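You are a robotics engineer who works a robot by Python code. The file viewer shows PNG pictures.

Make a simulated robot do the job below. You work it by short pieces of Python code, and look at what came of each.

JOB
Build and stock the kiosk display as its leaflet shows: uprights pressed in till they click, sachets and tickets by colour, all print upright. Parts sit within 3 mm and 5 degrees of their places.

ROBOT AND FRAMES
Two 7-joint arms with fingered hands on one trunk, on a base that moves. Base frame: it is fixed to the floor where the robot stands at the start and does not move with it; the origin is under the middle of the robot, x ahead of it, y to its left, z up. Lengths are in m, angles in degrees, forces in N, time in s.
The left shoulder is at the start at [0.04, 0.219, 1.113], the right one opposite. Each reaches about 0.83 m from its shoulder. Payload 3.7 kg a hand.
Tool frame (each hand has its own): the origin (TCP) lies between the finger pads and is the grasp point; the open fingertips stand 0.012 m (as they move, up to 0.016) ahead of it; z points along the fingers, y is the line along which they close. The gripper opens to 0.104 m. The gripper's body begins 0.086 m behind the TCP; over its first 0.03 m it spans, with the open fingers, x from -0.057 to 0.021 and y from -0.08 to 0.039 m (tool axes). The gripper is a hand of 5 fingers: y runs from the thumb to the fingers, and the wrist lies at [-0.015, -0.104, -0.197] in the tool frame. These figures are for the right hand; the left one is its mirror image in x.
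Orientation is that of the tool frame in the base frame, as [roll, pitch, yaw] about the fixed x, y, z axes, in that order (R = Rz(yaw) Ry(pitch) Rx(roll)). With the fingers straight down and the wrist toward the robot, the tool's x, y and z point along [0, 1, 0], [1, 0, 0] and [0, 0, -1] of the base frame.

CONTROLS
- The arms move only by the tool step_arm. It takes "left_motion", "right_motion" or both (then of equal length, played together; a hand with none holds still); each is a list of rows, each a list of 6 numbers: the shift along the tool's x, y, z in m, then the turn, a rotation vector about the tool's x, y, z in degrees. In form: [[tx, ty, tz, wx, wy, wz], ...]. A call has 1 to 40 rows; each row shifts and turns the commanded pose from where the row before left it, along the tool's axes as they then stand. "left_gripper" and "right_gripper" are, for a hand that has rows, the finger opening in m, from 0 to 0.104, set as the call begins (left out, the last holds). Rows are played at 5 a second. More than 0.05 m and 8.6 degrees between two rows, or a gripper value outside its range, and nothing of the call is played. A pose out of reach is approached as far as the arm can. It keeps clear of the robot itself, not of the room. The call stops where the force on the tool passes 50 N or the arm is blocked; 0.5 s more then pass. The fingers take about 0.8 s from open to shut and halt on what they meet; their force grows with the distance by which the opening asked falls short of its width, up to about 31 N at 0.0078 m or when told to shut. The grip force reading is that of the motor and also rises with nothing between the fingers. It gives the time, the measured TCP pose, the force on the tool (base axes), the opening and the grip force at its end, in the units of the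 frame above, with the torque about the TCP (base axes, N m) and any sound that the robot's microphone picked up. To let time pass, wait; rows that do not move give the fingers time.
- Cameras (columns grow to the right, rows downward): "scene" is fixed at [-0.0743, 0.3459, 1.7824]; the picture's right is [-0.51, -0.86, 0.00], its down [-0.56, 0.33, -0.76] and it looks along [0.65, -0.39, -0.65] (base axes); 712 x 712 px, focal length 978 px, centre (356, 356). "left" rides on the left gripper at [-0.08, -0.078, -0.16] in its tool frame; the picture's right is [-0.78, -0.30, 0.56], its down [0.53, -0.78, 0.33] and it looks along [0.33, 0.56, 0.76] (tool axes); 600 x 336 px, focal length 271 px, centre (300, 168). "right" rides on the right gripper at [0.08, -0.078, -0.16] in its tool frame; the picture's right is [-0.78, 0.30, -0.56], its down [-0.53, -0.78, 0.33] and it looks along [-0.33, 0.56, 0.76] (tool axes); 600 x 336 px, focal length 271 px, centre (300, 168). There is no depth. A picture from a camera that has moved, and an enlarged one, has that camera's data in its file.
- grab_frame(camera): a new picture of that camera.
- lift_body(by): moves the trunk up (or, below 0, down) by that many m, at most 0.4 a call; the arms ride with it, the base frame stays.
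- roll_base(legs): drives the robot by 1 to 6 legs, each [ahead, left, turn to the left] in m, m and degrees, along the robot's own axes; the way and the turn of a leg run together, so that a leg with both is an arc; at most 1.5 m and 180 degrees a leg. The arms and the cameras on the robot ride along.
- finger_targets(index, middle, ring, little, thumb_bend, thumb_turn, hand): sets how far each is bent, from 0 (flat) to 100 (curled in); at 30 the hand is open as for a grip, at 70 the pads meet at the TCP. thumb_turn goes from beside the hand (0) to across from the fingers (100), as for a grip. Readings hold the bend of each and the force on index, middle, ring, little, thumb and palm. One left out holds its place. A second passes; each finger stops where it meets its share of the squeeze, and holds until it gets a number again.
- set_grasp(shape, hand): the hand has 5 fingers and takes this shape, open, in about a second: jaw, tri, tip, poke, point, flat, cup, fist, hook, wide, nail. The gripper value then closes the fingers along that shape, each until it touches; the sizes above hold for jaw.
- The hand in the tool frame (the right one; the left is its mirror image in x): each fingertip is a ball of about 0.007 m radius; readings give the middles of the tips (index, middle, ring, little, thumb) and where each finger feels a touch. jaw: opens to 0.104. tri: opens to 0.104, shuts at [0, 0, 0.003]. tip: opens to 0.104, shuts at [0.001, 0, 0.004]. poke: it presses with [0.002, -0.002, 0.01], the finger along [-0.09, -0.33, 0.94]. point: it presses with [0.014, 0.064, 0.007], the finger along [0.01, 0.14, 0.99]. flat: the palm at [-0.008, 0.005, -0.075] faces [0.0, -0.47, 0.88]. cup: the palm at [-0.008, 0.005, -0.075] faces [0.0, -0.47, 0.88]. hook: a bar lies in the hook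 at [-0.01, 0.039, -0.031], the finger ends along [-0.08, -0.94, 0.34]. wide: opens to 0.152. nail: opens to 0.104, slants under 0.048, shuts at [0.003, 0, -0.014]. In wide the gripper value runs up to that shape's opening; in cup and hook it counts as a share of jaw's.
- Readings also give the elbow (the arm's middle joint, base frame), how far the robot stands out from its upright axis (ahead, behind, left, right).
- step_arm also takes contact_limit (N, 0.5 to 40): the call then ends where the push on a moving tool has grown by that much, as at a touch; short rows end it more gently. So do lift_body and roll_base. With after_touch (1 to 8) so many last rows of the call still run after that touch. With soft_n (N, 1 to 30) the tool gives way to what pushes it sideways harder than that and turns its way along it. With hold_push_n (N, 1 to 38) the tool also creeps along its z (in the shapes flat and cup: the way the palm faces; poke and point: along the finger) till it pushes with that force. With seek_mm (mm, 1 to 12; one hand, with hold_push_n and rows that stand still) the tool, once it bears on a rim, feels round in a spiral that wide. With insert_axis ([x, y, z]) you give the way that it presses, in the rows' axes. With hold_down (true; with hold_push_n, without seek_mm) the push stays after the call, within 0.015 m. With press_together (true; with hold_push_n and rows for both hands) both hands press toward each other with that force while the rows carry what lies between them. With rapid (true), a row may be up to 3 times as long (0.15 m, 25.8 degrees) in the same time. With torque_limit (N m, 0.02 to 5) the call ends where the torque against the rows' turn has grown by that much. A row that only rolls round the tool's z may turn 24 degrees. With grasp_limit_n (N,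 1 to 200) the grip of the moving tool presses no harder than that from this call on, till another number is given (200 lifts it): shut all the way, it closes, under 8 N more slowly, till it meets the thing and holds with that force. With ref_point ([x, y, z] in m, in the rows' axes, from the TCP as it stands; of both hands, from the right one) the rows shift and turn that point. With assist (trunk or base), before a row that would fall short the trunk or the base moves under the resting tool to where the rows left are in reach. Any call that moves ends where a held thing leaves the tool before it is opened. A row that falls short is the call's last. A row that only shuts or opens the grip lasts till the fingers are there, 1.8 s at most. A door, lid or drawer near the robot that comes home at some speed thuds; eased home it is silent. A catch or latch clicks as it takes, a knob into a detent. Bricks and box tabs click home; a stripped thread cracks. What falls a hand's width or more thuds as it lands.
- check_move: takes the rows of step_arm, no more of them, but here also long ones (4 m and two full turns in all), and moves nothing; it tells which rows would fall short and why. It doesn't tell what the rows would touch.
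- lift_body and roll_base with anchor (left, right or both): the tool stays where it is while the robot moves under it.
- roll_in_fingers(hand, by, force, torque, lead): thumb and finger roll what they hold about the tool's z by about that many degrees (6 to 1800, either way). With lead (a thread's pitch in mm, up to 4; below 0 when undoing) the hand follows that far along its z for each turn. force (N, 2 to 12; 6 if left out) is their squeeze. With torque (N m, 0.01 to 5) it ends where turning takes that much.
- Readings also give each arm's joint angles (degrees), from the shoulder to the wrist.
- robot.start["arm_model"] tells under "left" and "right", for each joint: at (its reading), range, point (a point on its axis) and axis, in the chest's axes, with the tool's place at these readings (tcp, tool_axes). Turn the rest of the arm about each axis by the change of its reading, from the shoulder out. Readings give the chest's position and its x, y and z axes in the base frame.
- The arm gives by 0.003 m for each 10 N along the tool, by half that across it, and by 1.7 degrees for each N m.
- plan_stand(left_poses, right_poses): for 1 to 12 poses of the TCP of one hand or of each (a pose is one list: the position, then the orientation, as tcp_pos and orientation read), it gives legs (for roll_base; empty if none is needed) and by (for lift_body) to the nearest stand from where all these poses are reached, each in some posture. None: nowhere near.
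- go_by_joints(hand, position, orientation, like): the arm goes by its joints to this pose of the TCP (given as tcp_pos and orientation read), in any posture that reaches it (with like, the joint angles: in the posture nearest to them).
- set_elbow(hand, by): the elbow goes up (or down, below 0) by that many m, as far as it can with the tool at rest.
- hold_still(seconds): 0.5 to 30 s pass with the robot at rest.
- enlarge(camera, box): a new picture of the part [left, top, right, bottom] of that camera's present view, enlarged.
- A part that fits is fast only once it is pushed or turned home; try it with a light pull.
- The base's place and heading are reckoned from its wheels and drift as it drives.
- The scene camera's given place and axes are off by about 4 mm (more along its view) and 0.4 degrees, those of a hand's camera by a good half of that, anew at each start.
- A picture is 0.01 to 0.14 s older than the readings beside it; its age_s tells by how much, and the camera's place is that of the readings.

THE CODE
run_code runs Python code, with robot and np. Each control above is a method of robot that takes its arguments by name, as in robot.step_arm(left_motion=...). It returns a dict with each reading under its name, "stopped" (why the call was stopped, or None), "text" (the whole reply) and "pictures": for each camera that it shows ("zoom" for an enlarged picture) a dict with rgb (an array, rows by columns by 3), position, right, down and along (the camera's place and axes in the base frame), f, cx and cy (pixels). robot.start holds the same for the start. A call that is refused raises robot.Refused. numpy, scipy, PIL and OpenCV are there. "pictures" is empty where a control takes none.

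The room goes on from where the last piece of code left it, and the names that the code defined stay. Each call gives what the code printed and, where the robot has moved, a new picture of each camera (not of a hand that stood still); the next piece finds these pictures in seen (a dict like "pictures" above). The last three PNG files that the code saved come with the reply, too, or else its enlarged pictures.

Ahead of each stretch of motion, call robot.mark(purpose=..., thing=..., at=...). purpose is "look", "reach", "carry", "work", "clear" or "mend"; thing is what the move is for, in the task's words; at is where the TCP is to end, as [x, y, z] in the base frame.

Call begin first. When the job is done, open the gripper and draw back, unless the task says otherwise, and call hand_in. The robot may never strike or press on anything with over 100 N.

Request:
begin()

```text
The code runs in /workdir/runs/start0.
time_s: 0.0
left_tcp_pos: [0.5909, 0.0582, 1.0887]
left_orientation: [-179.9, 0.0, 89.9]
left_contact_force: [0.6, 0.5, -0.4]
left_ft_torque: [-0.01, 0.0, 0.0]
left_width: 0.1036
left_grip_force: 0.0
left_shape: jaw
left_bend: [30.0, 30.0, 30.0, 30.0, 30.0, 97.0]
left_finger forces: [0.0, 0.0, 0.1, 0.1, 0.0, 0.0]
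left_fingertips: [[-0.0062, 0.058, 0.0035], [0.011, 0.0581, 0.0038], [0.028, 0.0592, -0.0002], [0.0431, 0.0571, -0.0187], [-0.0005, -0.0593, 0.0022]]
left_joint angles: [98.7, 18.1, -69.4, 78.4, -118.6, 94.4, -125.8]
left_elbow: [0.346, 0.3007, 1.1666]
right_tcp_pos: [0.3969, -0.2613, 1.0877]
right_orientation: [180.0, 0.0, 90.0]
right_contact_force: [0.0, 0.3, -0.4]
right_ft_torque: [0.01, -0.02, 0.01]
right_width: 0.1036
right_grip_force: 0.0
right_shape: jaw
right_bend: [30.0, 30.0, 30.0, 30.0, 30.0, 97.0]
right_finger forces: [0.0, 0.1, 0.1, 0.0, 0.1, 0.0]
right_fingertips: [[0.0066, 0.0579, 0.003], [-0.0106, 0.0592, 0.0034], [-0.0282, 0.0591, 0.0003], [-0.0433, 0.0576, -0.0179], [-0.0006, -0.0584, 0.0018]]
right_joint angles: [78.2, 58.0, -33.9, 126.9, -102.9, 113.1, -125.9]
right_elbow: [0.22, -0.4796, 1.0928]
trunk travel left (down, up): [-0.35, 0.121]
robot x, y, heading: [0.0037, 0.0005, -0.3]
stands out: [0.666, 0.373, 0.374, 0.561]
chest position: [0.0021, -0.0012, 1.1124]
chest axes: [[1.0, 0.0, -0.0021], [0.0, 1.0, 0.0011], [0.0021, -0.0011, 1.0]]
at 0 s; pictures: scene, right, left
```

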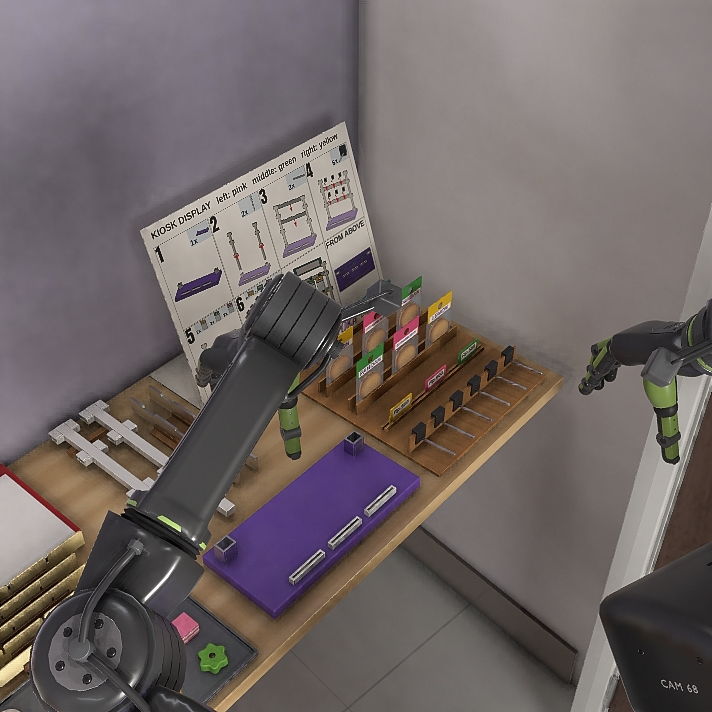

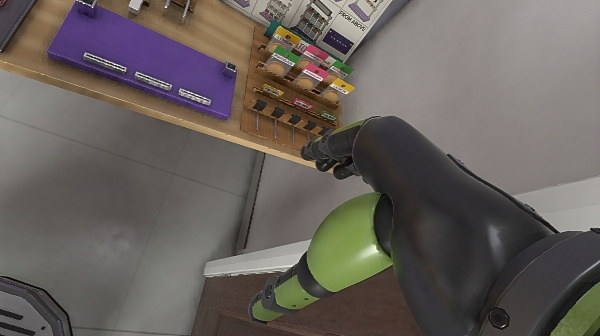

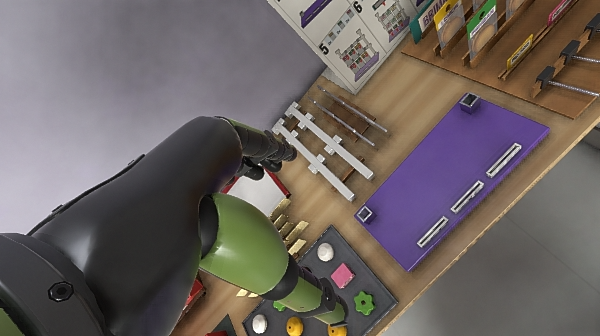

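```python
from PIL import Image
import numpy as np
print(robot.start.keys())
for k,v in robot.start['pictures'].items():
    print(k,{a:b for a,b in v.items() if a!='rgb'})
r=robot.enlarge(camera='scene',box=[130,110,400,380])
r=robot.enlarge(camera='scene',box=[290,260,570,490])
r=robot.enlarge(camera='scene',box=[30,370,290,570])
print(robot.start['arm_model'])
```

```text
dict_keys(['stopped', 'text', 'time_s', 'left_tcp_pos', 'left_orientation', 'left_contact_force', 'left_ft_torque', 'left_width', 'left_grip_force', 'left_shape', 'left_bend', 'left_finger forces', 'left_fingertips', 'left_joint angles', 'left_elbow', 'right_tcp_pos', 'right_orientation', 'right_contact_force', 'right_ft_torque', 'right_width', 'right_grip_force', 'right_shape', 'right_bend', 'right_finger forces', 'right_fingertips', 'right_joint angles', 'right_elbow', 'trunk travel left (down, up)', 'robot x, y, heading', 'stands out', 'chest position', 'chest axes', 'pictures', 'arm_model'])
scene {'position': array([-0.0743,  0.3459,  1.7824]), 'right': array([-0.5139, -0.8579,  0.    ]), 'down': array([-0.5588,  0.3347, -0.7588]), 'along': array([ 0.6509, -0.3899, -0.6514]), 'f': 978.1, 'cx': 356.0, 'cy': 356.0, 'age_s': 0.048}
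right {'position': array([ 0.3203, -0.1806,  1.2478]), 'right': array([ 0.2976, -0.7763,  0.5557]), 'down': array([-0.7772, -0.5351, -0.3312]), 'along': array([ 0.5545, -0.3332, -0.7625]), 'f': 270.8, 'cx': 300.0, 'cy': 168.0, 'age_s': 0.045}
left {'position': array([ 0.5128, -0.0243,  1.2485]), 'right': array([-0.2958, -0.7756, -0.5575]), 'down': array([-0.777 ,  0.535 , -0.3319]), 'along': array([ 0.5557,  0.335 , -0.761 ]), 'f': 270.8, 'cx': 300.0, 'cy': 168.0, 'age_s': 0.032}
{'left': {'at': [98.67, 18.09, -69.43, 78.36, -118.59, 94.38, -125.75], 'range': [[-66.0, 170.0], [-23.0, 147.0], [-147.0, 147.0], [2.0, 144.0], [-164.0, 164.0], [-115.0, 115.0], [-172.0, 172.0]], 'point': [[0.0376, 0.1519, 0.0005], [0.0376, 0.2204, 0.0004], [0.127, 0.2499, 0.0142], [0.3403, 0.3011, 0.0542], [0.3969, 0.2351, 0.0943], [0.4802, 0.0741, 0.1767], [0.5134, 0.074, 0.1329]], 'axis': [[0.0, -1.0, 0.0011], [-0.1528, 0.0011, 0.9883], [-0.9394, -0.3107, -0.1449], [0.2509, -0.3351, -0.9082], [-0.4183, 0.8086, -0.4139], [0.6465, 0.5851, 0.4897], [-0.6043, 0.0008, 0.7968]], 'slides': [False, False, False, False, False, False, False], 'tcp': [0.5853, 0.0589, -0.0202], 'tool_axes': [[-0.0002, 1.0, -0.0012], [1.0, 0.0003, 0.0031], [0.0031, -0.0012, -1.0]]}, 'right': {'at': [78.24, 58.01, -33.89, 126.9, -102.88, 113.07, -125.9], 'range': [[-66.0, 170.0], [-23.0, 147.0], [-147.0, 147.0], [2.0, 144.0], [-164.0, 164.0], [-115.0, 115.0], [-172.0, 172.0]], 'point': [[0.0376, -0.1494, 0.0008], [0.0376, -0.2179, 0.0009], [0.087, -0.2986, -0.0092], [0.2148, -0.481, -0.0183], [0.2488, -0.4211, 0.0483], [0.2872, -0.2726, 0.1751], [0.3204, -0.2727, 0.1313]], 'axis': [[0.0, -1.0, 0.0011], [-0.2018, -0.0011, -0.9794], [0.5189, -0.8483, -0.1059], [-0.577, -0.439, 0.6887], [0.1929, 0.7462, 0.6372], [-0.645, 0.5858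, -0.4907], [0.6047, -0.0014, -0.7965]], 'slides': [False, False, False, False, False, False, False], 'tcp': [0.3923, -0.2579, -0.0218], 'tool_axes': [[0.0003, 1.0, -0.0016], [1.0, -0.0003, 0.0036], [0.0036, -0.0016, -1.0]]}}
at 0 s; pictures: 002_zoom.png, 003_zoom.png, 004_zoom.png
```

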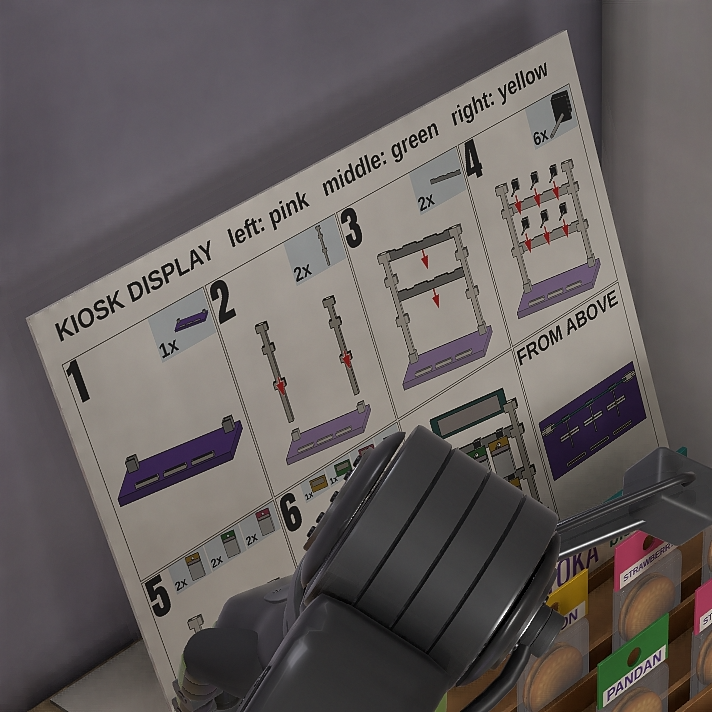

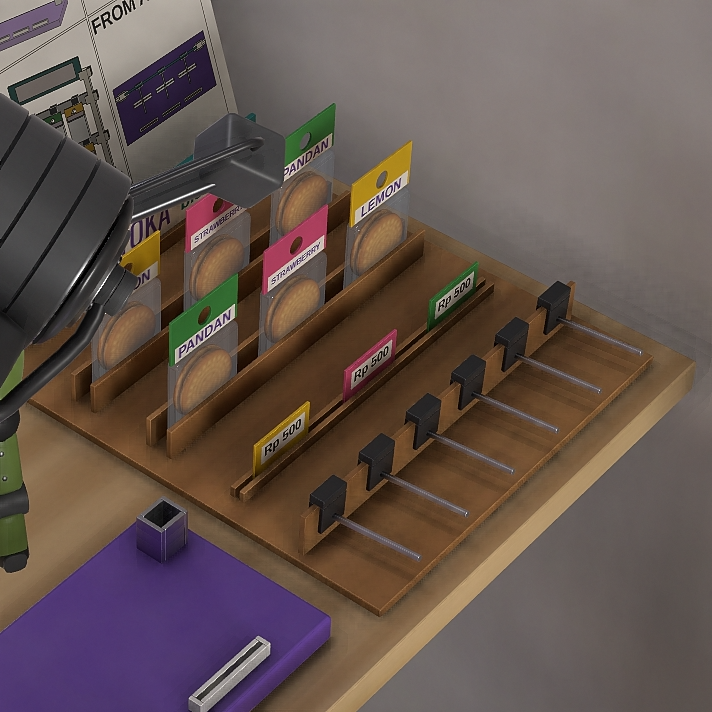

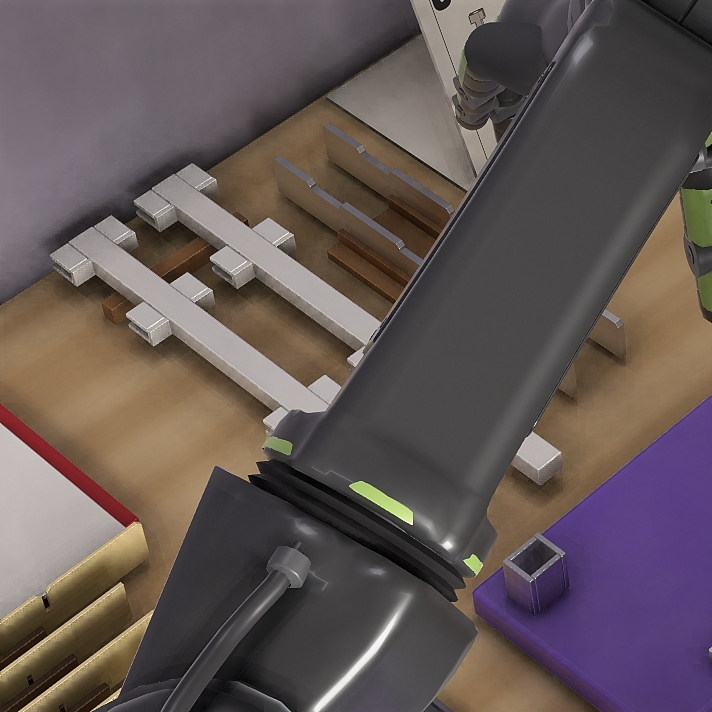

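```python
r=robot.enlarge(camera='left',box=[270,0,450,101])
r=robot.enlarge(camera='left',box=[250,70,430,230])
r=robot.enlarge(camera='right',box=[220,0,400,101])
print({a:b for a,b in r['pictures']['zoom'].items() if a!='rgb'}, r['pictures']['zoom']['rgb'].shape)
```

```text
{'position': array([ 0.3203, -0.1806,  1.2478]), 'right': array([ 0.2976, -0.7763,  0.5557]), 'down': array([-0.7772, -0.5351, -0.3312]), 'along': array([ 0.5545, -0.3332, -0.7625]), 'f': 900.9, 'cx': 266.7, 'cy': 558.9, 'age_s': 0.045} (336, 600, 3)
at 0 s; pictures: 005_zoom.png, 006_zoom.png, 007_zoom.png
```

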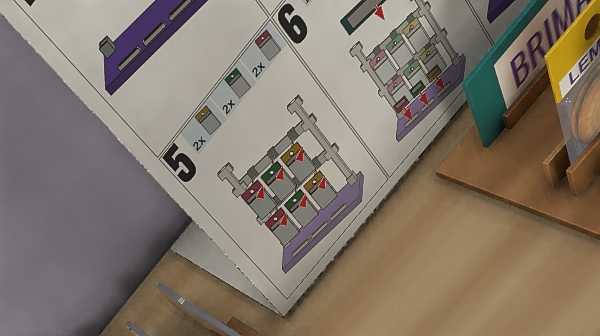

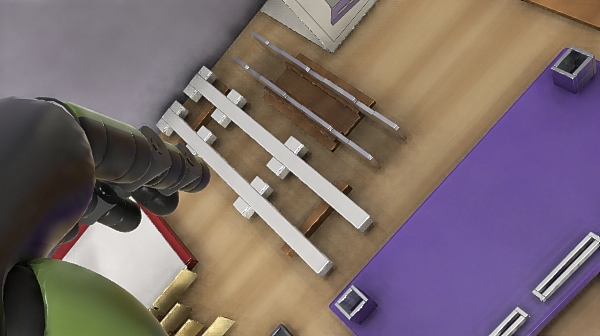

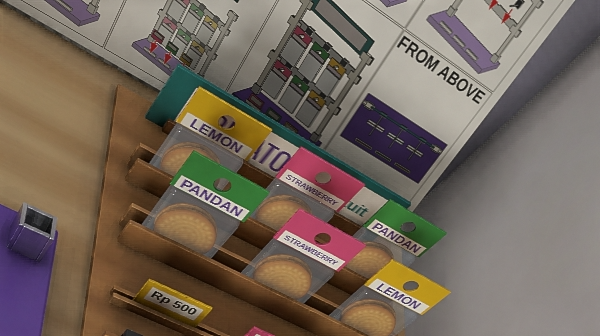

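```python
r=robot.enlarge(camera='scene',box=[200,185,300,285])
r=robot.enlarge(camera='scene',box=[265,135,385,255])
r=robot.enlarge(camera='scene',box=[280,215,390,325])
```

```text
at 0 s; pictures: 008_zoom.png, 009_zoom.png, 010_zoom.png
```

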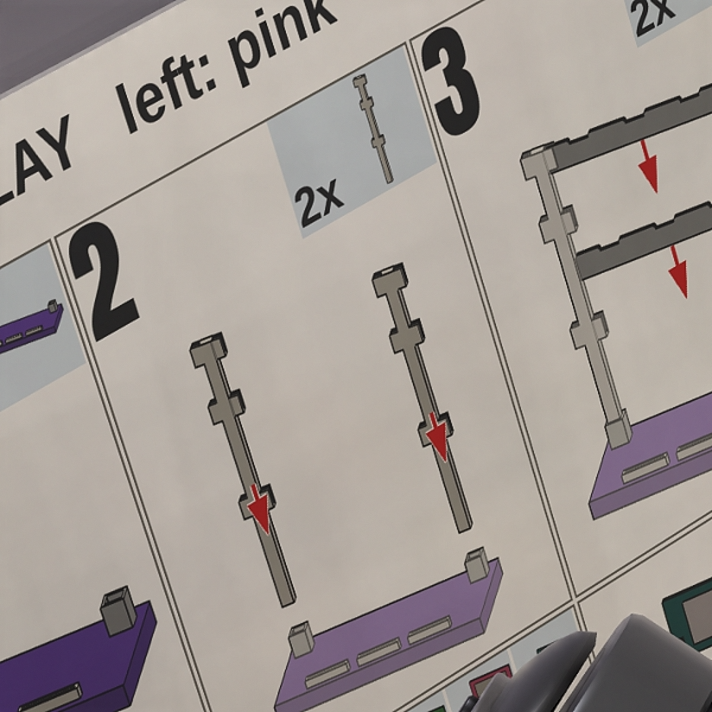

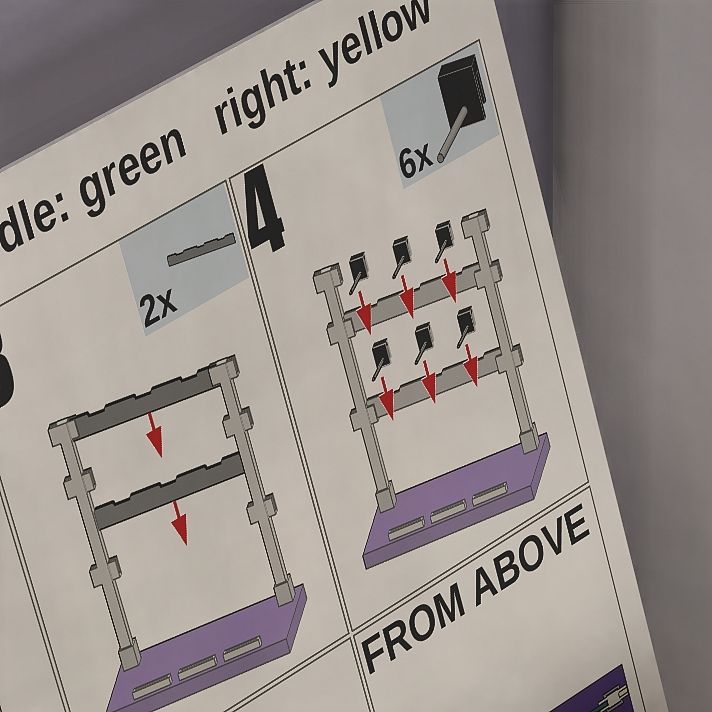

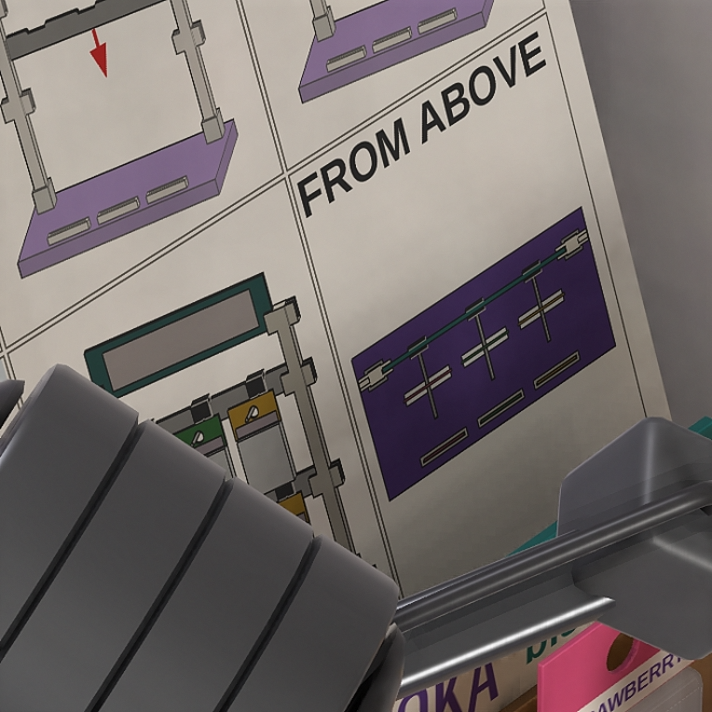

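```python
r=robot.enlarge(camera='right',box=[250,0,350,56])
r=robot.enlarge(camera='left',box=[340,0,440,56])
r=robot.enlarge(camera='left',box=[310,20,420,82])
```

```text
at 0 s; pictures: 011_zoom.png, 012_zoom.png, 013_zoom.png
```

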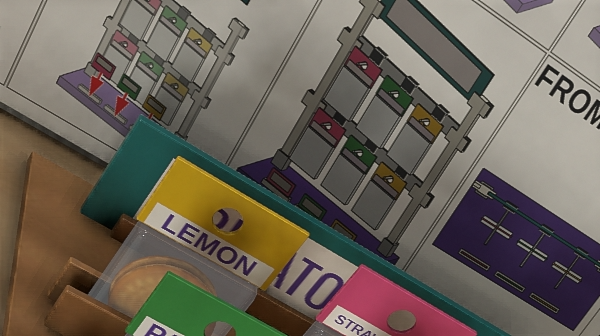

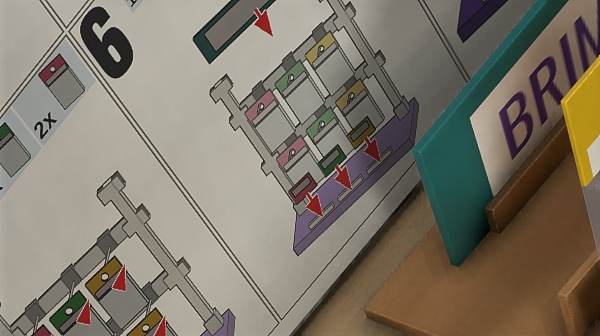

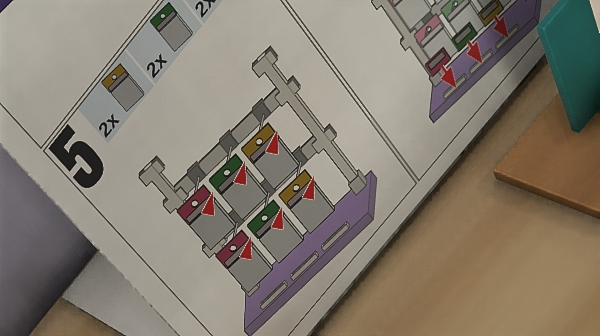

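```python
r=robot.enlarge(camera='scene',box=[190,410,430,650])
r=robot.enlarge(camera='scene',box=[395,385,495,485])
r=robot.enlarge(camera='scene',box=[45,385,165,505])
```

```text
at 0 s; pictures: 014_zoom.png, 015_zoom.png, 016_zoom.png
```

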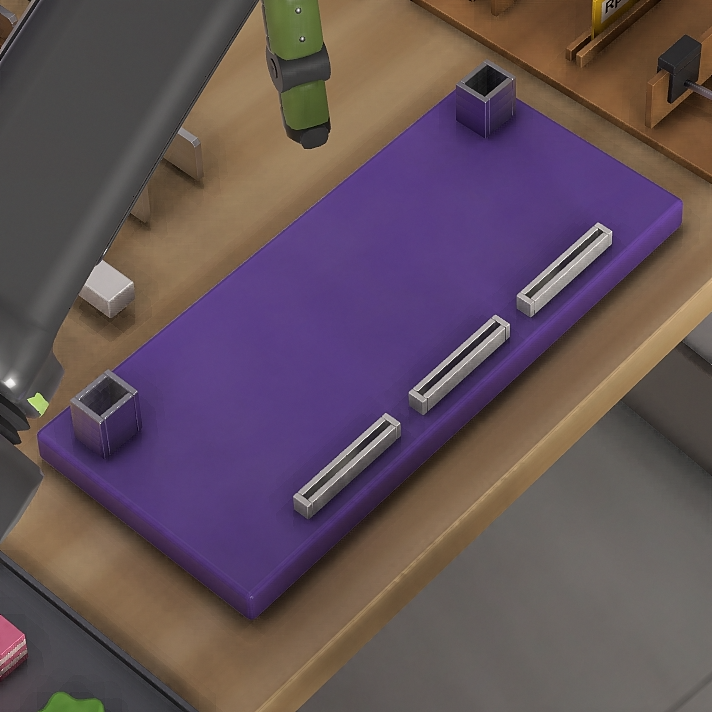

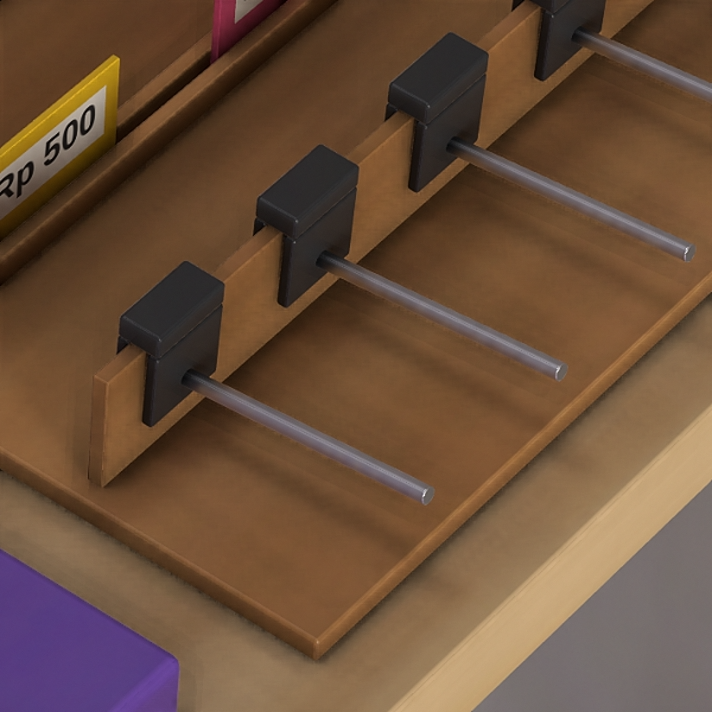

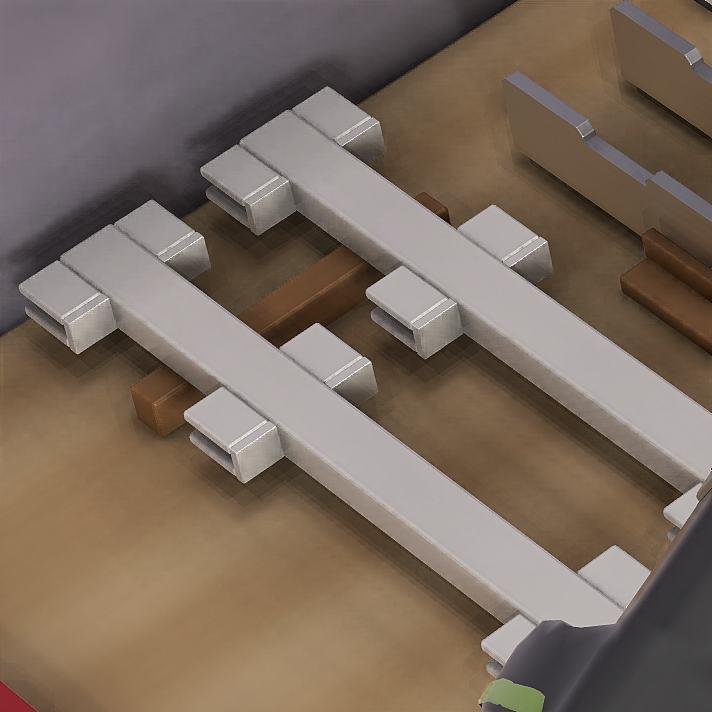

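```python
import cv2, json
from PIL import Image, ImageDraw
from scipy.spatial.transform import Rotation as Rot
from scipy.optimize import least_squares
np.set_printoptions(precision=4,suppress=True,linewidth=160)
P={}
def zoom(name,cam,box):
    r=robot.enlarge(camera=cam,box=list(box)); P[name]=r['pictures']['zoom']; return P[name]
def ray(p,u,v):
    if isinstance(p,str): p=P[p]
    d=np.array(p['along'])+np.array(p['right'])*(u-p['cx'])/p['f']+np.array(p['down'])*(v-p['cy'])/p['f']
    return np.array(p['position']),d/np.linalg.norm(d)
def proj(p,X):
    if isinstance(p,str): p=P[p]
    d=np.array(X)-np.array(p['position'])
    z=d@np.array(p['along'])
    return np.stack([p['cx']+p['f']*(d@np.array(p['right']))/z,p['cy']+p['f']*(d@np.array(p['down']))/z],-1)
def onplane(p,u,v,val,ax=2):
    o,d=ray(p,u,v); return o+d*(val-o[ax])/d[ax]
def tri(*obs):
    A=np.zeros((3,3));b=np.zeros(3);rs=[]
    for p,u,v in obs:
        o,d=ray(p,u,v);M=np.eye(3)-np.outer(d,d);A+=M;b+=M@o;rs.append((o,M))
    X=np.linalg.solve(A,b)
    return X,np.array([np.linalg.norm(M@(X-o)) for o,M in rs])*1000
for k,v in robot.start['pictures'].items(): P[k+'0']=v
zoom('sb','scene',[190,410,430,650])
zoom('lb','left',[340,80,560,280])
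zoom('rb','right',[40,0,260,124])
for k in ['sb','lb','rb']: print(P[k]['rgb'].shape,P[k]['f'],P[k]['cx'],P[k]['cy'])
```

```text
(712, 712, 3) 2901.7 492.5 -160.2
(336, 600, 3) 455.0 96.0 147.8
(336, 600, 3) 733.8 706.5 455.2
at 0 s; pictures: 017_zoom.png, 018_zoom.png, 019_zoom.png
```

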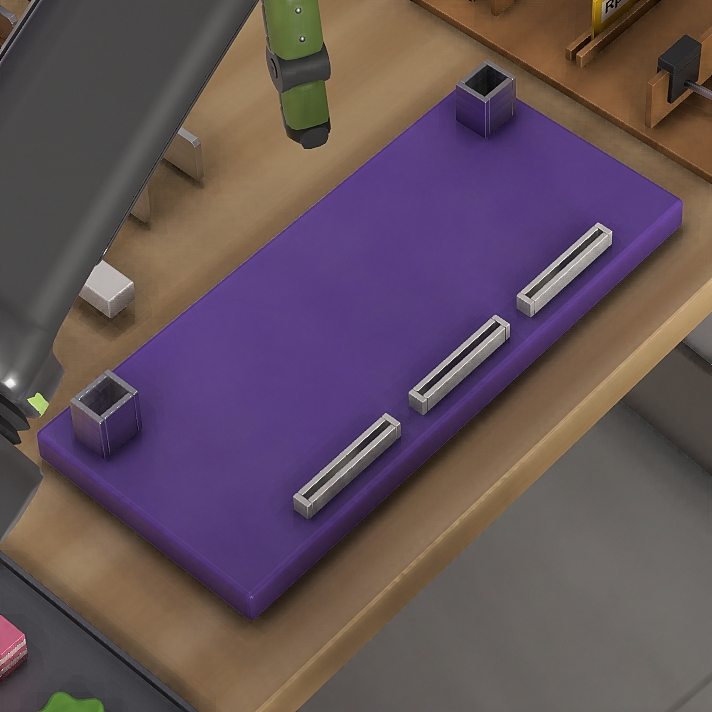

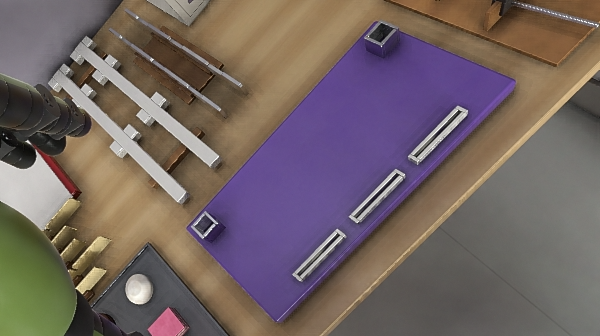

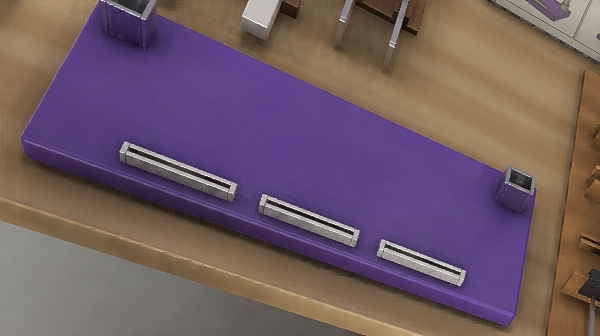

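```python
print('FL corner top',tri(('sb',250,597),('lb',277,318),('rb',22,137)))
print('FR corner top',tri(('sb',682,202),('lb',516,80),('rb',514,316)))
print('BL corner top',tri(('sb',38,433),('lb',186,228)))
print('sockR centre',tri(('sb',486,80),('lb',381,34),('rb',518,179)))
print('sockL centre',tri(('sb',105,397),('lb',205,223)))
print('slot1',tri(('sb',347,461),('lb',319,255),('rb',178,167)))
print('slot2',tri(('sb',460,359),('lb',377,196),('rb',309,217)))
print('slot3',tri(('sb',564,265),('lb',438,134),('rb',422,259)))
```

```text
FL corner top (array([0.5735, 0.0735, 0.7798]), array([0.8643, 2.4604, 2.256 ]))
FR corner top (array([ 0.6632, -0.1975,  0.7816]), array([2.4195, 2.3568, 1.706 ]))
BL corner top (array([0.6932, 0.1139, 0.7807]), array([0.9296, 0.9296]))
sockR centre (array([ 0.7508, -0.144 ,  0.812 ]), array([1.5425, 2.0124, 1.1558]))
sockL centre (array([0.6795, 0.0868, 0.8022]), array([0.9404, 0.9404]))
slot1 (array([0.6053, 0.0105, 0.7914]), array([1.0969, 1.8216, 1.5456]))
slot2 (array([ 0.628 , -0.0577,  0.7917]), array([1.403 , 1.9589, 1.5608]))
slot3 (array([ 0.6509, -0.1253,  0.7919]), array([2.1086, 2.2669, 1.7156]))
at 0 s; pictures: none, as the robot has not moved
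```

```python
zoom('l_up_head','left',[255,90,355,146])
zoom('l_up_foot','left',[295,150,395,206])
zoom('l_rails','left',[300,82,410,144])
```

```text
at 0 s; pictures: 020_zoom.png, 021_zoom.png, 022_zoom.png
```

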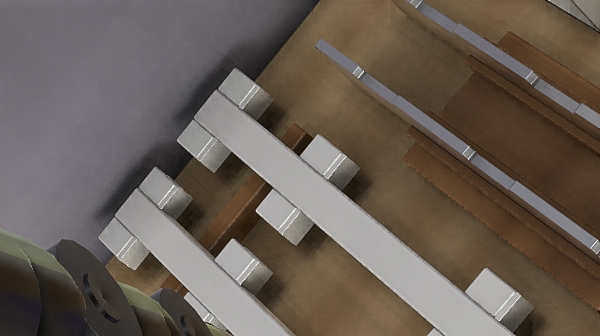

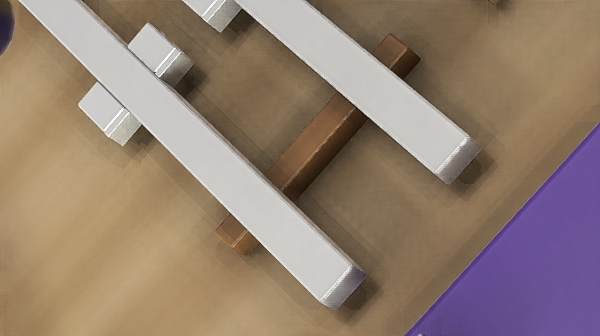

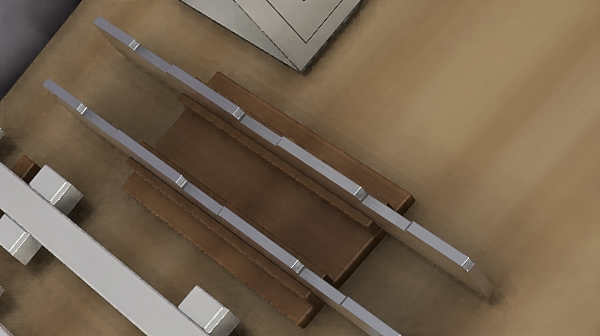

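```python
zoom('s_sockL','scene',[185,485,265,565])
zoom('s_sockR','scene',[315,405,395,485])
zoom('l_sockL','left',[330,180,410,225])
```

```text
at 0 s; pictures: 023_zoom.png, 024_zoom.png, 025_zoom.png
```

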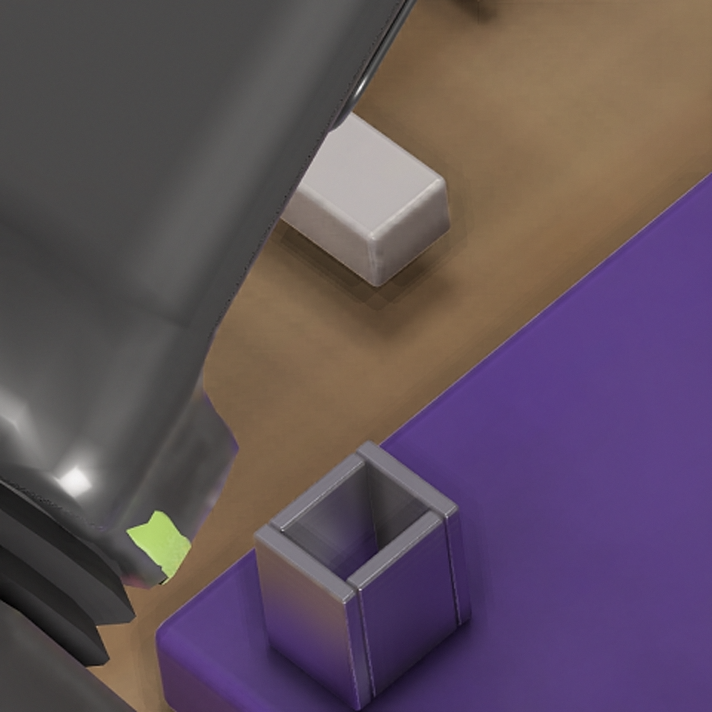

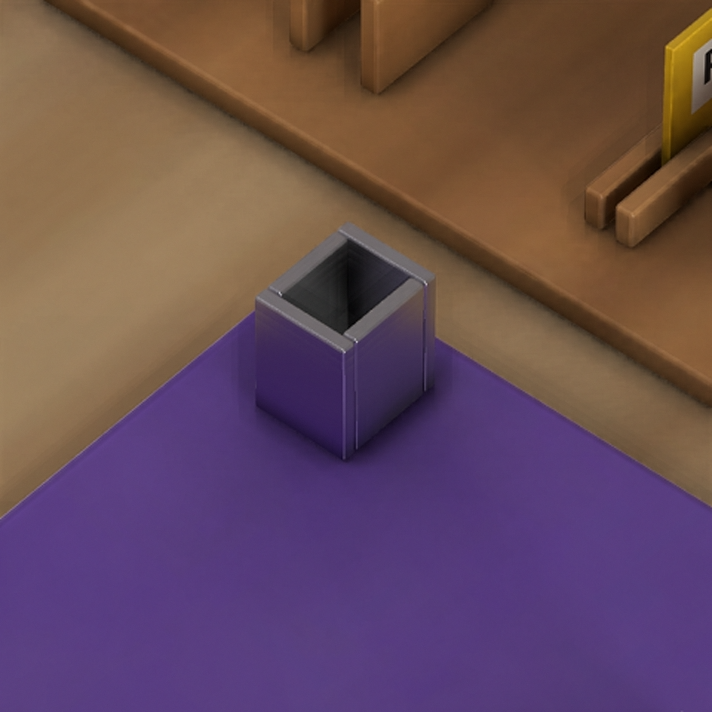

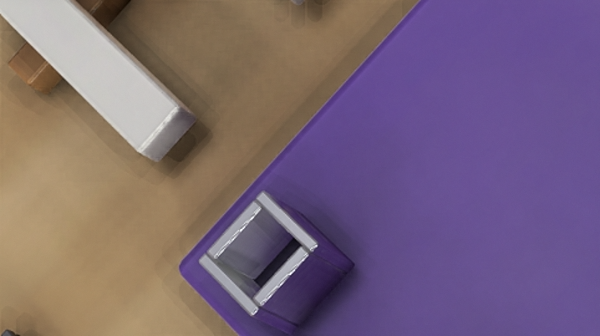

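```python
zoom('r_hooks','right',[235,80,345,142])
zoom('l_hooks','left',[490,30,600,92])
zoom('l_rack','left',[400,0,520,67])
```

```text
at 0 s; pictures: 026_zoom.png, 027_zoom.png, 028_zoom.png
```

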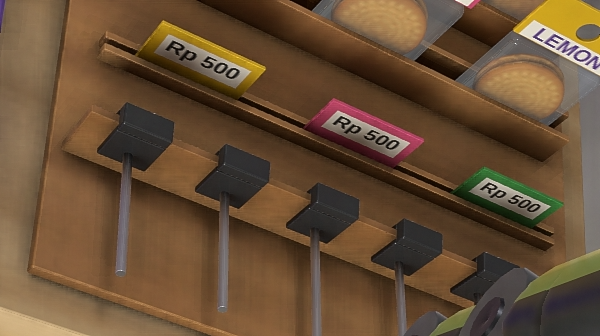

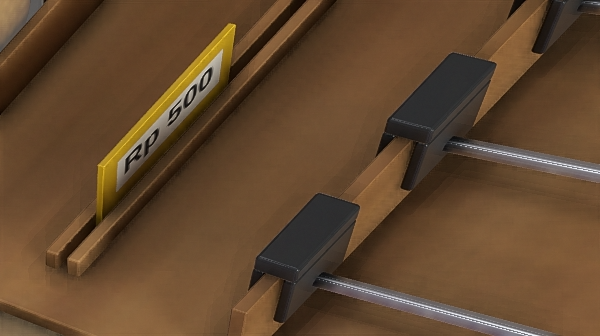

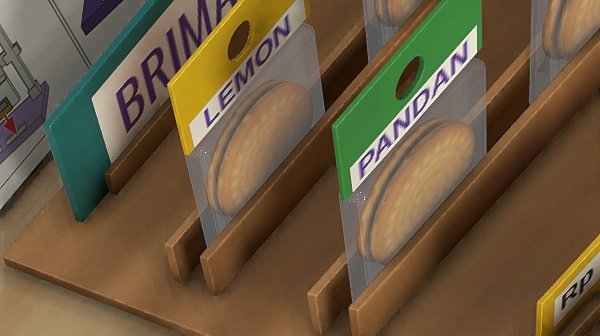

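```python
zoom('s_uph','scene',[45,385,165,505]); zoom('s_hk','scene',[395,385,495,485]); zoom('s_rack','scene',[290,260,570,490])
camof={}
def camname(n):
    return {'s':'scene','l':'left','r':'right'}[n[0]]
OBS={
'bFL':[('sb',250,597),('lb',277,318),('rb',22,137)],
'bFR':[('sb',682,202),('lb',516,80),('rb',514,316)],
'bBL':[('s_sockL',157,627),('l_sockL',179,267)],
'sL_BL':[('s_sockL',255,534),('l_sockL',199,260)],
'sL_BR':[('s_sockL',370,440),('l_sockL',263,191)],
'sL_FR':[('s_sockL',459,508),('l_sockL',318,245),('rb',143,18)],
'sL_FL':[('s_sockL',349,598),('l_sockL',253,316)],
'sR_BL':[('s_sockR',256,297),('lb',364,37),('rb',508,166)],
'sR_BR':[('s_sockR',346,223),('lb',379,21),('rb',534,176)],
'sR_FR':[('s_sockR',435,278),('lb',399,30),('rb',529,192)],
'sR_FL':[('s_sockR',346,351),('lb',383,45),('rb',503,182)],
'u2_footL':[('s_sockL',371,237),('l_sockL',138,151)],
'u2_footR':[('s_sockL',445,180),('l_sockL',181,106)],
'u2_headL':[('s_uph',240,146),('l_up_head',194,117)],
'u2_headR':[('s_uph',290,110),('l_up_head',217,89)],
'u1_headL':[('s_uph',61,260),('l_up_head',115,216)],
'u1_headR':[('s_uph',113,224),('l_up_head',137,186)],
'u2_p3L_top':[('s_uph',201,171),('l_up_head',177,141)],
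'u2_p3R_top':[('s_uph',328,86),('l_up_head',235,68)],
'u2_p2L_top':[('s_uph',366,292),('l_up_head',256,211)],
'u2_p2R_top':[('s_uph',495,205),('l_up_head',318,134)],
'u2_p2L_bot':[('s_uph',419,329),('l_up_head',279,231)],
'u1_p1R_top':[('s_uph',615,545),('l_up_foot',148,22)],
'u1_p1L_top':[('s_uph',482,645),('l_up_foot',78,104)],
'r1_far':[('s_uph',510,75),('l_rails',45,82)],
'r2_far':[('s_uph',618,4),('l_rails',98,21)],
'r2_near':[('sb',198,141),('l_rails',470,267)],
'peg1':[('s_hk',427,495),('r_hooks',121,274)],
'peg2':[('s_hk',561,372),('r_hooks',222,311)],
'h1_BL':[('s_hk',120,318),('r_hooks',127,102),('l_hooks',257,257)],
'h1_BR':[('s_hk',187,260),('r_hooks',173,122),('l_hooks',318,193)],
'h1_FR':[('s_hk',224,283),('r_hooks',170,141),('l_hooks',359,205)],
'h1_FL':[('s_hk',157,342),('r_hooks',122,122),('l_hooks',298,270)],
'h2_BL':[('s_hk',257,201),('r_hooks',226,144),('l_hooks',388,118)],
'h2_BR':[('s_hk',321,144),('r_hooks',269,162),('l_hooks',453,53)],
'h2_FR':[('s_hk',358,166),('r_hooks',266,181),('l_hooks',496,63)],
'h2_FL':[('s_hk',294,224),('r_hooks',222,163),('l_hooks',432,130)],
'tY_L':[('s_rack',253,446),('r_hooks',163,20),('l_hooks',99,164)],
'tY_R':[('s_rack',309,401),('r_hooks',266,67),('l_hooks',233,23)],
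'tP_L':[('s_rack',345,372),('r_hooks',333,99)],
'tP_R':[('s_rack',396,329),('r_hooks',423,139)],
'tG_L':[('s_rack',430,301),('r_hooks',485,168)],
'tG_R':[('s_rack',478,262),('r_hooks',563,203)],
'sacG_L':[('s_rack',169,323),('l_rack',333,124)],
'sacG_hole':[('s_rack',204,315),('l_rack',409,78)],
'trayFL':[('s_rack',381,610),('r_hooks',28,268)],
}
def adj_cam(p,d):
    # d: 3 shift (cam axes, m), 3 rot (cam axes, rad)
    B=np.stack([p['right'],p['down'],p['along']],1); U,_,Vt=np.linalg.svd(B); B=U@Vt
    B2=B@Rot.from_rotvec(d[3:]).as_matrix()
    q=dict(p); q['position']=np.array(p['position'])+B@d[:3]; q['right'],q['down'],q['along']=B2.T
    return q
def ba(OBS,px=1.2):
    names=list(OBS); X0=np.array([tri(*OBS[n])[0] for n in names])
    cams=['scene','left','right']
    sig={'scene':np.array([.004,.004,.006]+[np.radians(.4)]*3),'left':np.array([.002]*3+[np.radians(.22)]*3),'right':np.array([.002]*3+[np.radians(.22)]*3)}
    used=set(o[0] for n in names for o in OBS[n])
    def res(x):
        D={c:x[6*i:6*i+6] for i,c in enumerate(cams)}; X=x[18:].reshape(-1,3)
        Q={k:adj_cam(P[k],D[camname(k)]) for k in used}
        r=[D[c]/sig[c] for c in cams]
        for n,Xi in zip(names,X):
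            for k,u,v in OBS[n]: r.append((proj(Q[k],Xi)-[u,v])/px)
        return np.concatenate(r)
    s=least_squares(res,np.r_[np.zeros(18),X0.ravel()],loss='soft_l1',x_scale=0.001)
    D={c:s.x[6*i:6*i+6] for i,c in enumerate(cams)}
    X=dict(zip(names,s.x[18:].reshape(-1,3)))
    return D,X
D,X=ba(OBS)
for c in D: print(c,D[c][:3]*1000,np.degrees(D[c][3:]))
sL=np.mean([X['sL_'+k] for k in ['BL','BR','FR','FL']],0); sR=np.mean([X['sR_'+k] for k in ['BL','BR','FR','FL']],0)
yaw=np.degrees(np.arctan2(*( (sL-sR)[[1,0]] )))-90
print(sL,sR,yaw,np.linalg.norm(sL-sR))
O=(sL+sR)/2; O[2]=0
RT=Rot.from_euler('z',yaw,degrees=True).as_matrix()
def toT(x): return (np.array(x)-O)@RT
def frT(x): return np.array(x)@RT.T+O
for n in X:
    e=[np.round(proj(adj_cam(P[k],D[camname(k)]),X[n])-[u,v],1) for k,u,v in OBS[n]]
    print(n,toT(X[n])*1000,np.abs(e).max())
```

```text
scene [ 0.2341 -2.5017 -0.6922] [ 0.0436 -0.0569 -0.3117]
left [-0.2199  2.3343  0.018 ] [ 0.0951  0.0131 -0.0495]
right [ 0.9346 -0.2512  0.8717] [-0.0392  0.0068  0.1408]
[0.6742 0.0873 0.8122] [ 0.7516 -0.1447  0.8134] 18.44262307612911 0.2446306337436384
bFL [-101.1648  140.3805  783.9793] 1.5
bFR [-101.4857 -143.7145  785.416 ] 0.4
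bBL [ 23.7178 141.8712 787.0605] 2.4
sL_BL [  9.4908 133.2429 811.5635] 0.4
sL_BR [  9.1959 111.4132 812.0722] 0.4
sL_FR [ -8.9925 111.5005 811.9348] 0.4
sL_FL [ -9.6942 133.0991 813.2382] 0.7
sR_BL [  11.1798 -113.7846  810.2074] 0.9
sR_BR [   9.1824 -132.9327  813.4574] 1.5
sR_FR [ -11.3974 -130.432   816.7543] 1.0
sR_FL [  -8.9648 -112.1064  813.0569] 1.1
u2_footL [  4.483  110.5971 858.949 ] 58.8
u2_footR [  3.5288  97.3604 859.9795] 59.6
u2_headL [350.6731  75.1819 788.6927] 1.6
u2_headR [350.5531  59.6814 789.6795] 0.1
u1_headL [349.7005 128.8985 789.6855] 0.2
u1_headR [350.5712 113.0557 789.6711] 0.7
u2_p3L_top [350.0254  87.3249 789.0824] 0.0
u2_p3R_top [350.3251  48.0727 789.7144] 0.4
u2_p2L_top [285.8696  87.0164 789.0444] 0.3
u2_p2R_top [285.2705  47.9629 790.0218] 0.2
u2_p2L_bot [265.69    86.977  790.2755] 2.2
u1_p1R_top [176.9417 101.0368 789.3477] 0.5
u1_p1L_top [176.7398 140.192  788.7355] 0.4
r1_far [312.0349  20.0607 797.2401] 0.6
r2_far [313.7202 -15.6873 795.3718] 2.5
r2_near [ 82.3167 -13.8914 801.325 ] 1.0
peg1 [-116.2712 -203.2061  794.935 ] 0.2
peg2 [-116.7668 -247.2211  795.695 ] 0.4
h1_BL [ -48.6063 -191.1854  808.3863] 1.6
h1_BR [ -49.0303 -211.6517  809.3491] 1.3
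h1_FR [ -58.628  -211.3977  809.4521] 1.0
h1_FL [ -58.4664 -190.8212  808.5423] 1.2
h2_BL [ -48.1847 -236.2771  807.7592] 1.1
h2_BR [ -49.3503 -255.6517  810.0475] 0.5
h2_FR [ -58.7689 -255.5701  809.8835] 1.2
h2_FL [ -58.661  -234.9594  808.9791] 1.7
tY_L [   2.1564 -204.1412  805.0806] 0.8
tY_R [   0.8275 -252.441   806.6018] 0.7
tP_L [   1.1557 -287.3232  805.7295] 0.6
tP_R [  -0.7477 -334.2681  808.8638] 0.3
tG_L [   1.5274 -371.9604  805.9515] 0.5
tG_R [  -2.233  -415.8987  810.7576] 0.3
sacG_L [  62.2635 -199.9848  865.5466] 0.5
sacG_hole [  57.2619 -224.5427  858.4797] 0.2
trayFL [-114.2626 -173.487   774.8884] 1.7
at 0 s; pictures: 029_zoom.png, 030_zoom.png, 031_zoom.png
```

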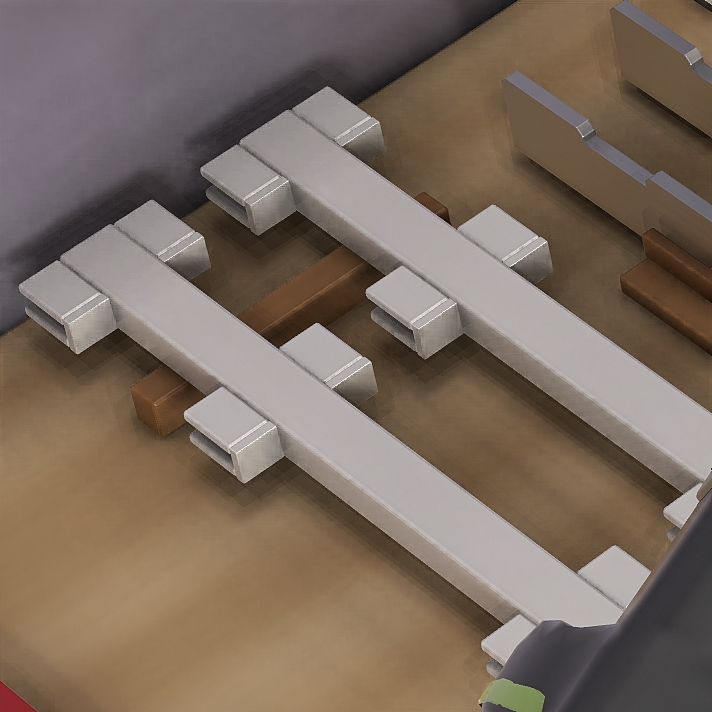

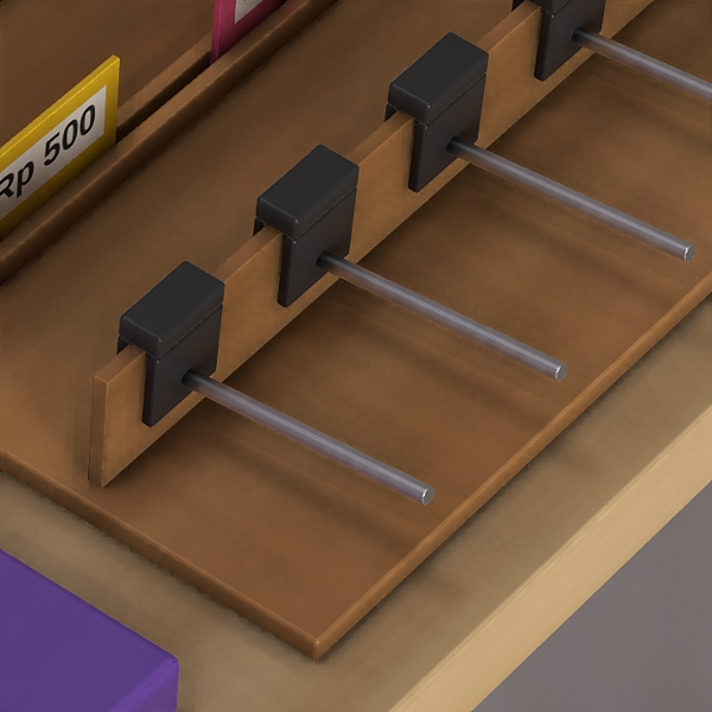

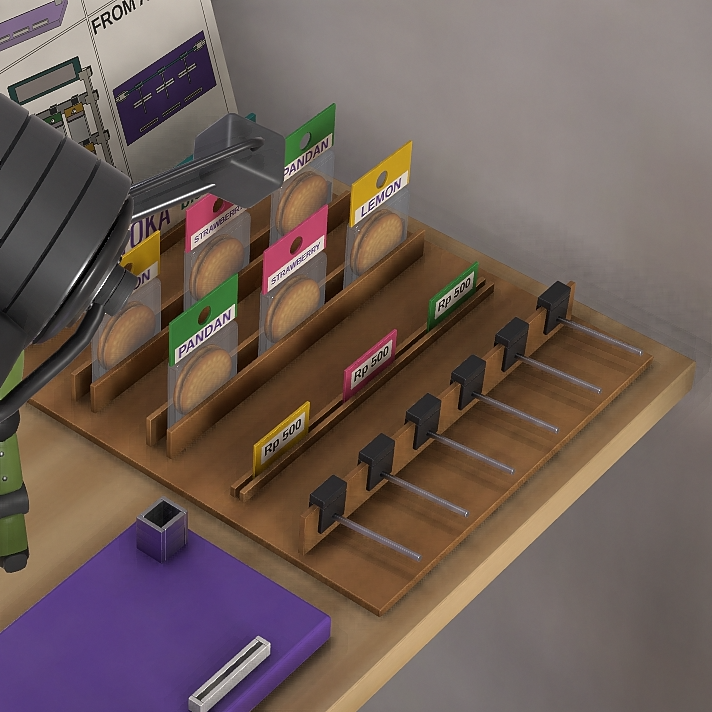

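```python
zoom('s_rh','scene',[552,300,712,470])
zoom('s_lh','scene',[180,260,420,480])
for uv in [(403,545),(490,612),(575,682)]: print('skirt bottom',toT(onplane('scene0',*uv,0)))
for uv in [(563,378),(480,335),(215,712),(300,632),(150,376),(10,466)]: print('table',toT(onplane('scene0',*uv,0.769)))
for uv in [(245,250),(258,190),(205,275),(190,335)]: print('r floor',toT(onplane('right0',*uv,0)))
for uv in [(0,277),(40,290),(65,312),(72,335)]: print('robot base',onplane('right0',*uv,0.3),onplane('right0',*uv,0.2))
print(toT([0,0,0]))
```

```text
skirt bottom [ 0.2108 -0.5382  0.    ]
skirt bottom [-0.043  -0.5188  0.    ]
skirt bottom [-0.2679 -0.4932  0.    ]
table [-0.1371 -0.4606  0.769 ]
table [ 0.0212 -0.463   0.769 ]
table [-0.1376  0.2745  0.769 ]
table [-0.139   0.1372  0.769 ]
table [ 0.3523 -0.0468  0.769 ]
table [0.3551 0.2057 0.769 ]
r floor [-0.2432 -0.5341  0.    ]
r floor [ 0.0658 -0.5671  0.    ]
r floor [-0.3637 -0.3679  0.    ]
r floor [-0.581  -0.3501  0.    ]
robot base [0.2651 0.0147 0.3   ] [0.2593 0.0353 0.2   ]
robot base [ 0.2669 -0.0684  0.3   ] [ 0.2613 -0.0566  0.2   ]
robot base [ 0.2422 -0.1433  0.3   ] [ 0.234  -0.1394  0.2   ]
robot base [ 0.2044 -0.1869  0.3   ] [ 0.1922 -0.1876  0.2   ]
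[-0.6672  0.2528  0.    ]
at 0 s; pictures: 032_zoom.png, 033_zoom.png
```

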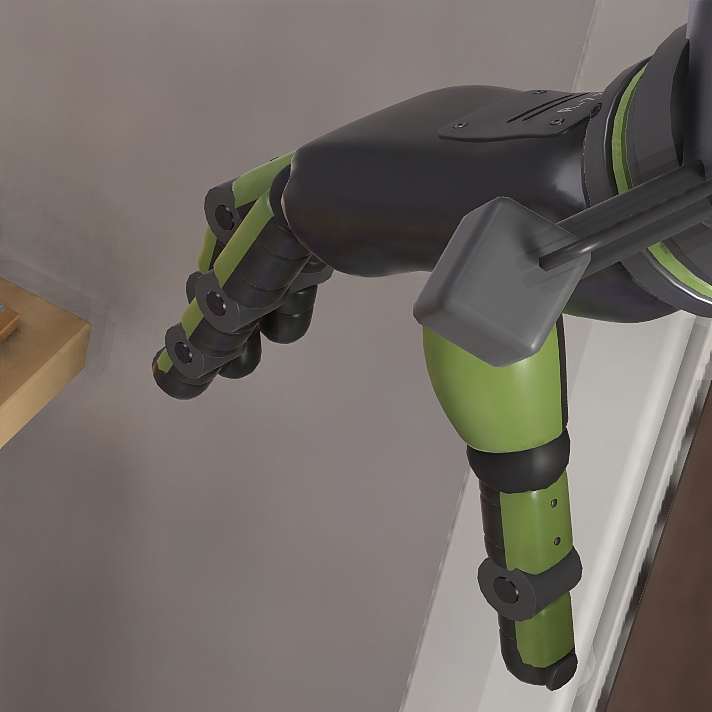

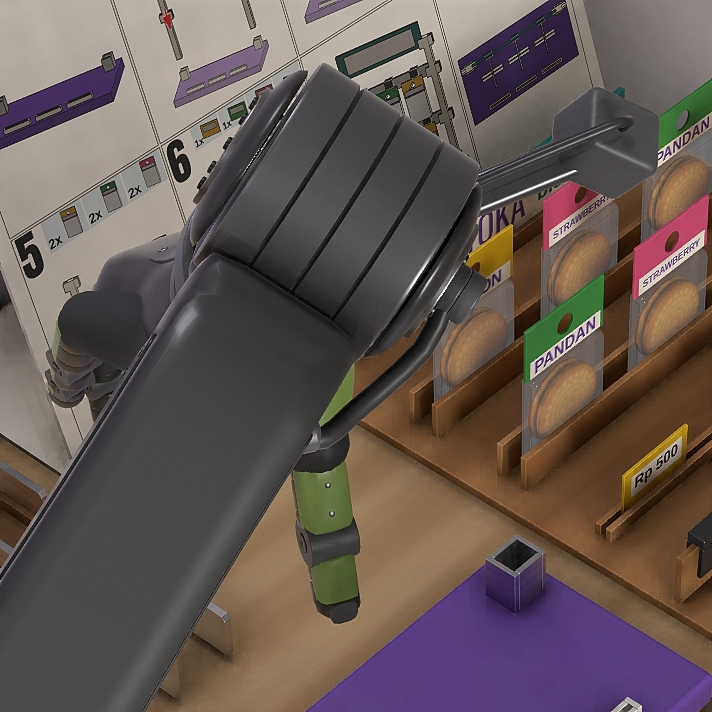

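```python
zoom('r_wall','right',[150,140,390,336])
zoom('s_wall','scene',[390,460,640,712])
zoom('s_wall2','scene',[330,230,600,500])
```

```text
at 0 s; pictures: 034_zoom.png, 035_zoom.png, 036_zoom.png
```

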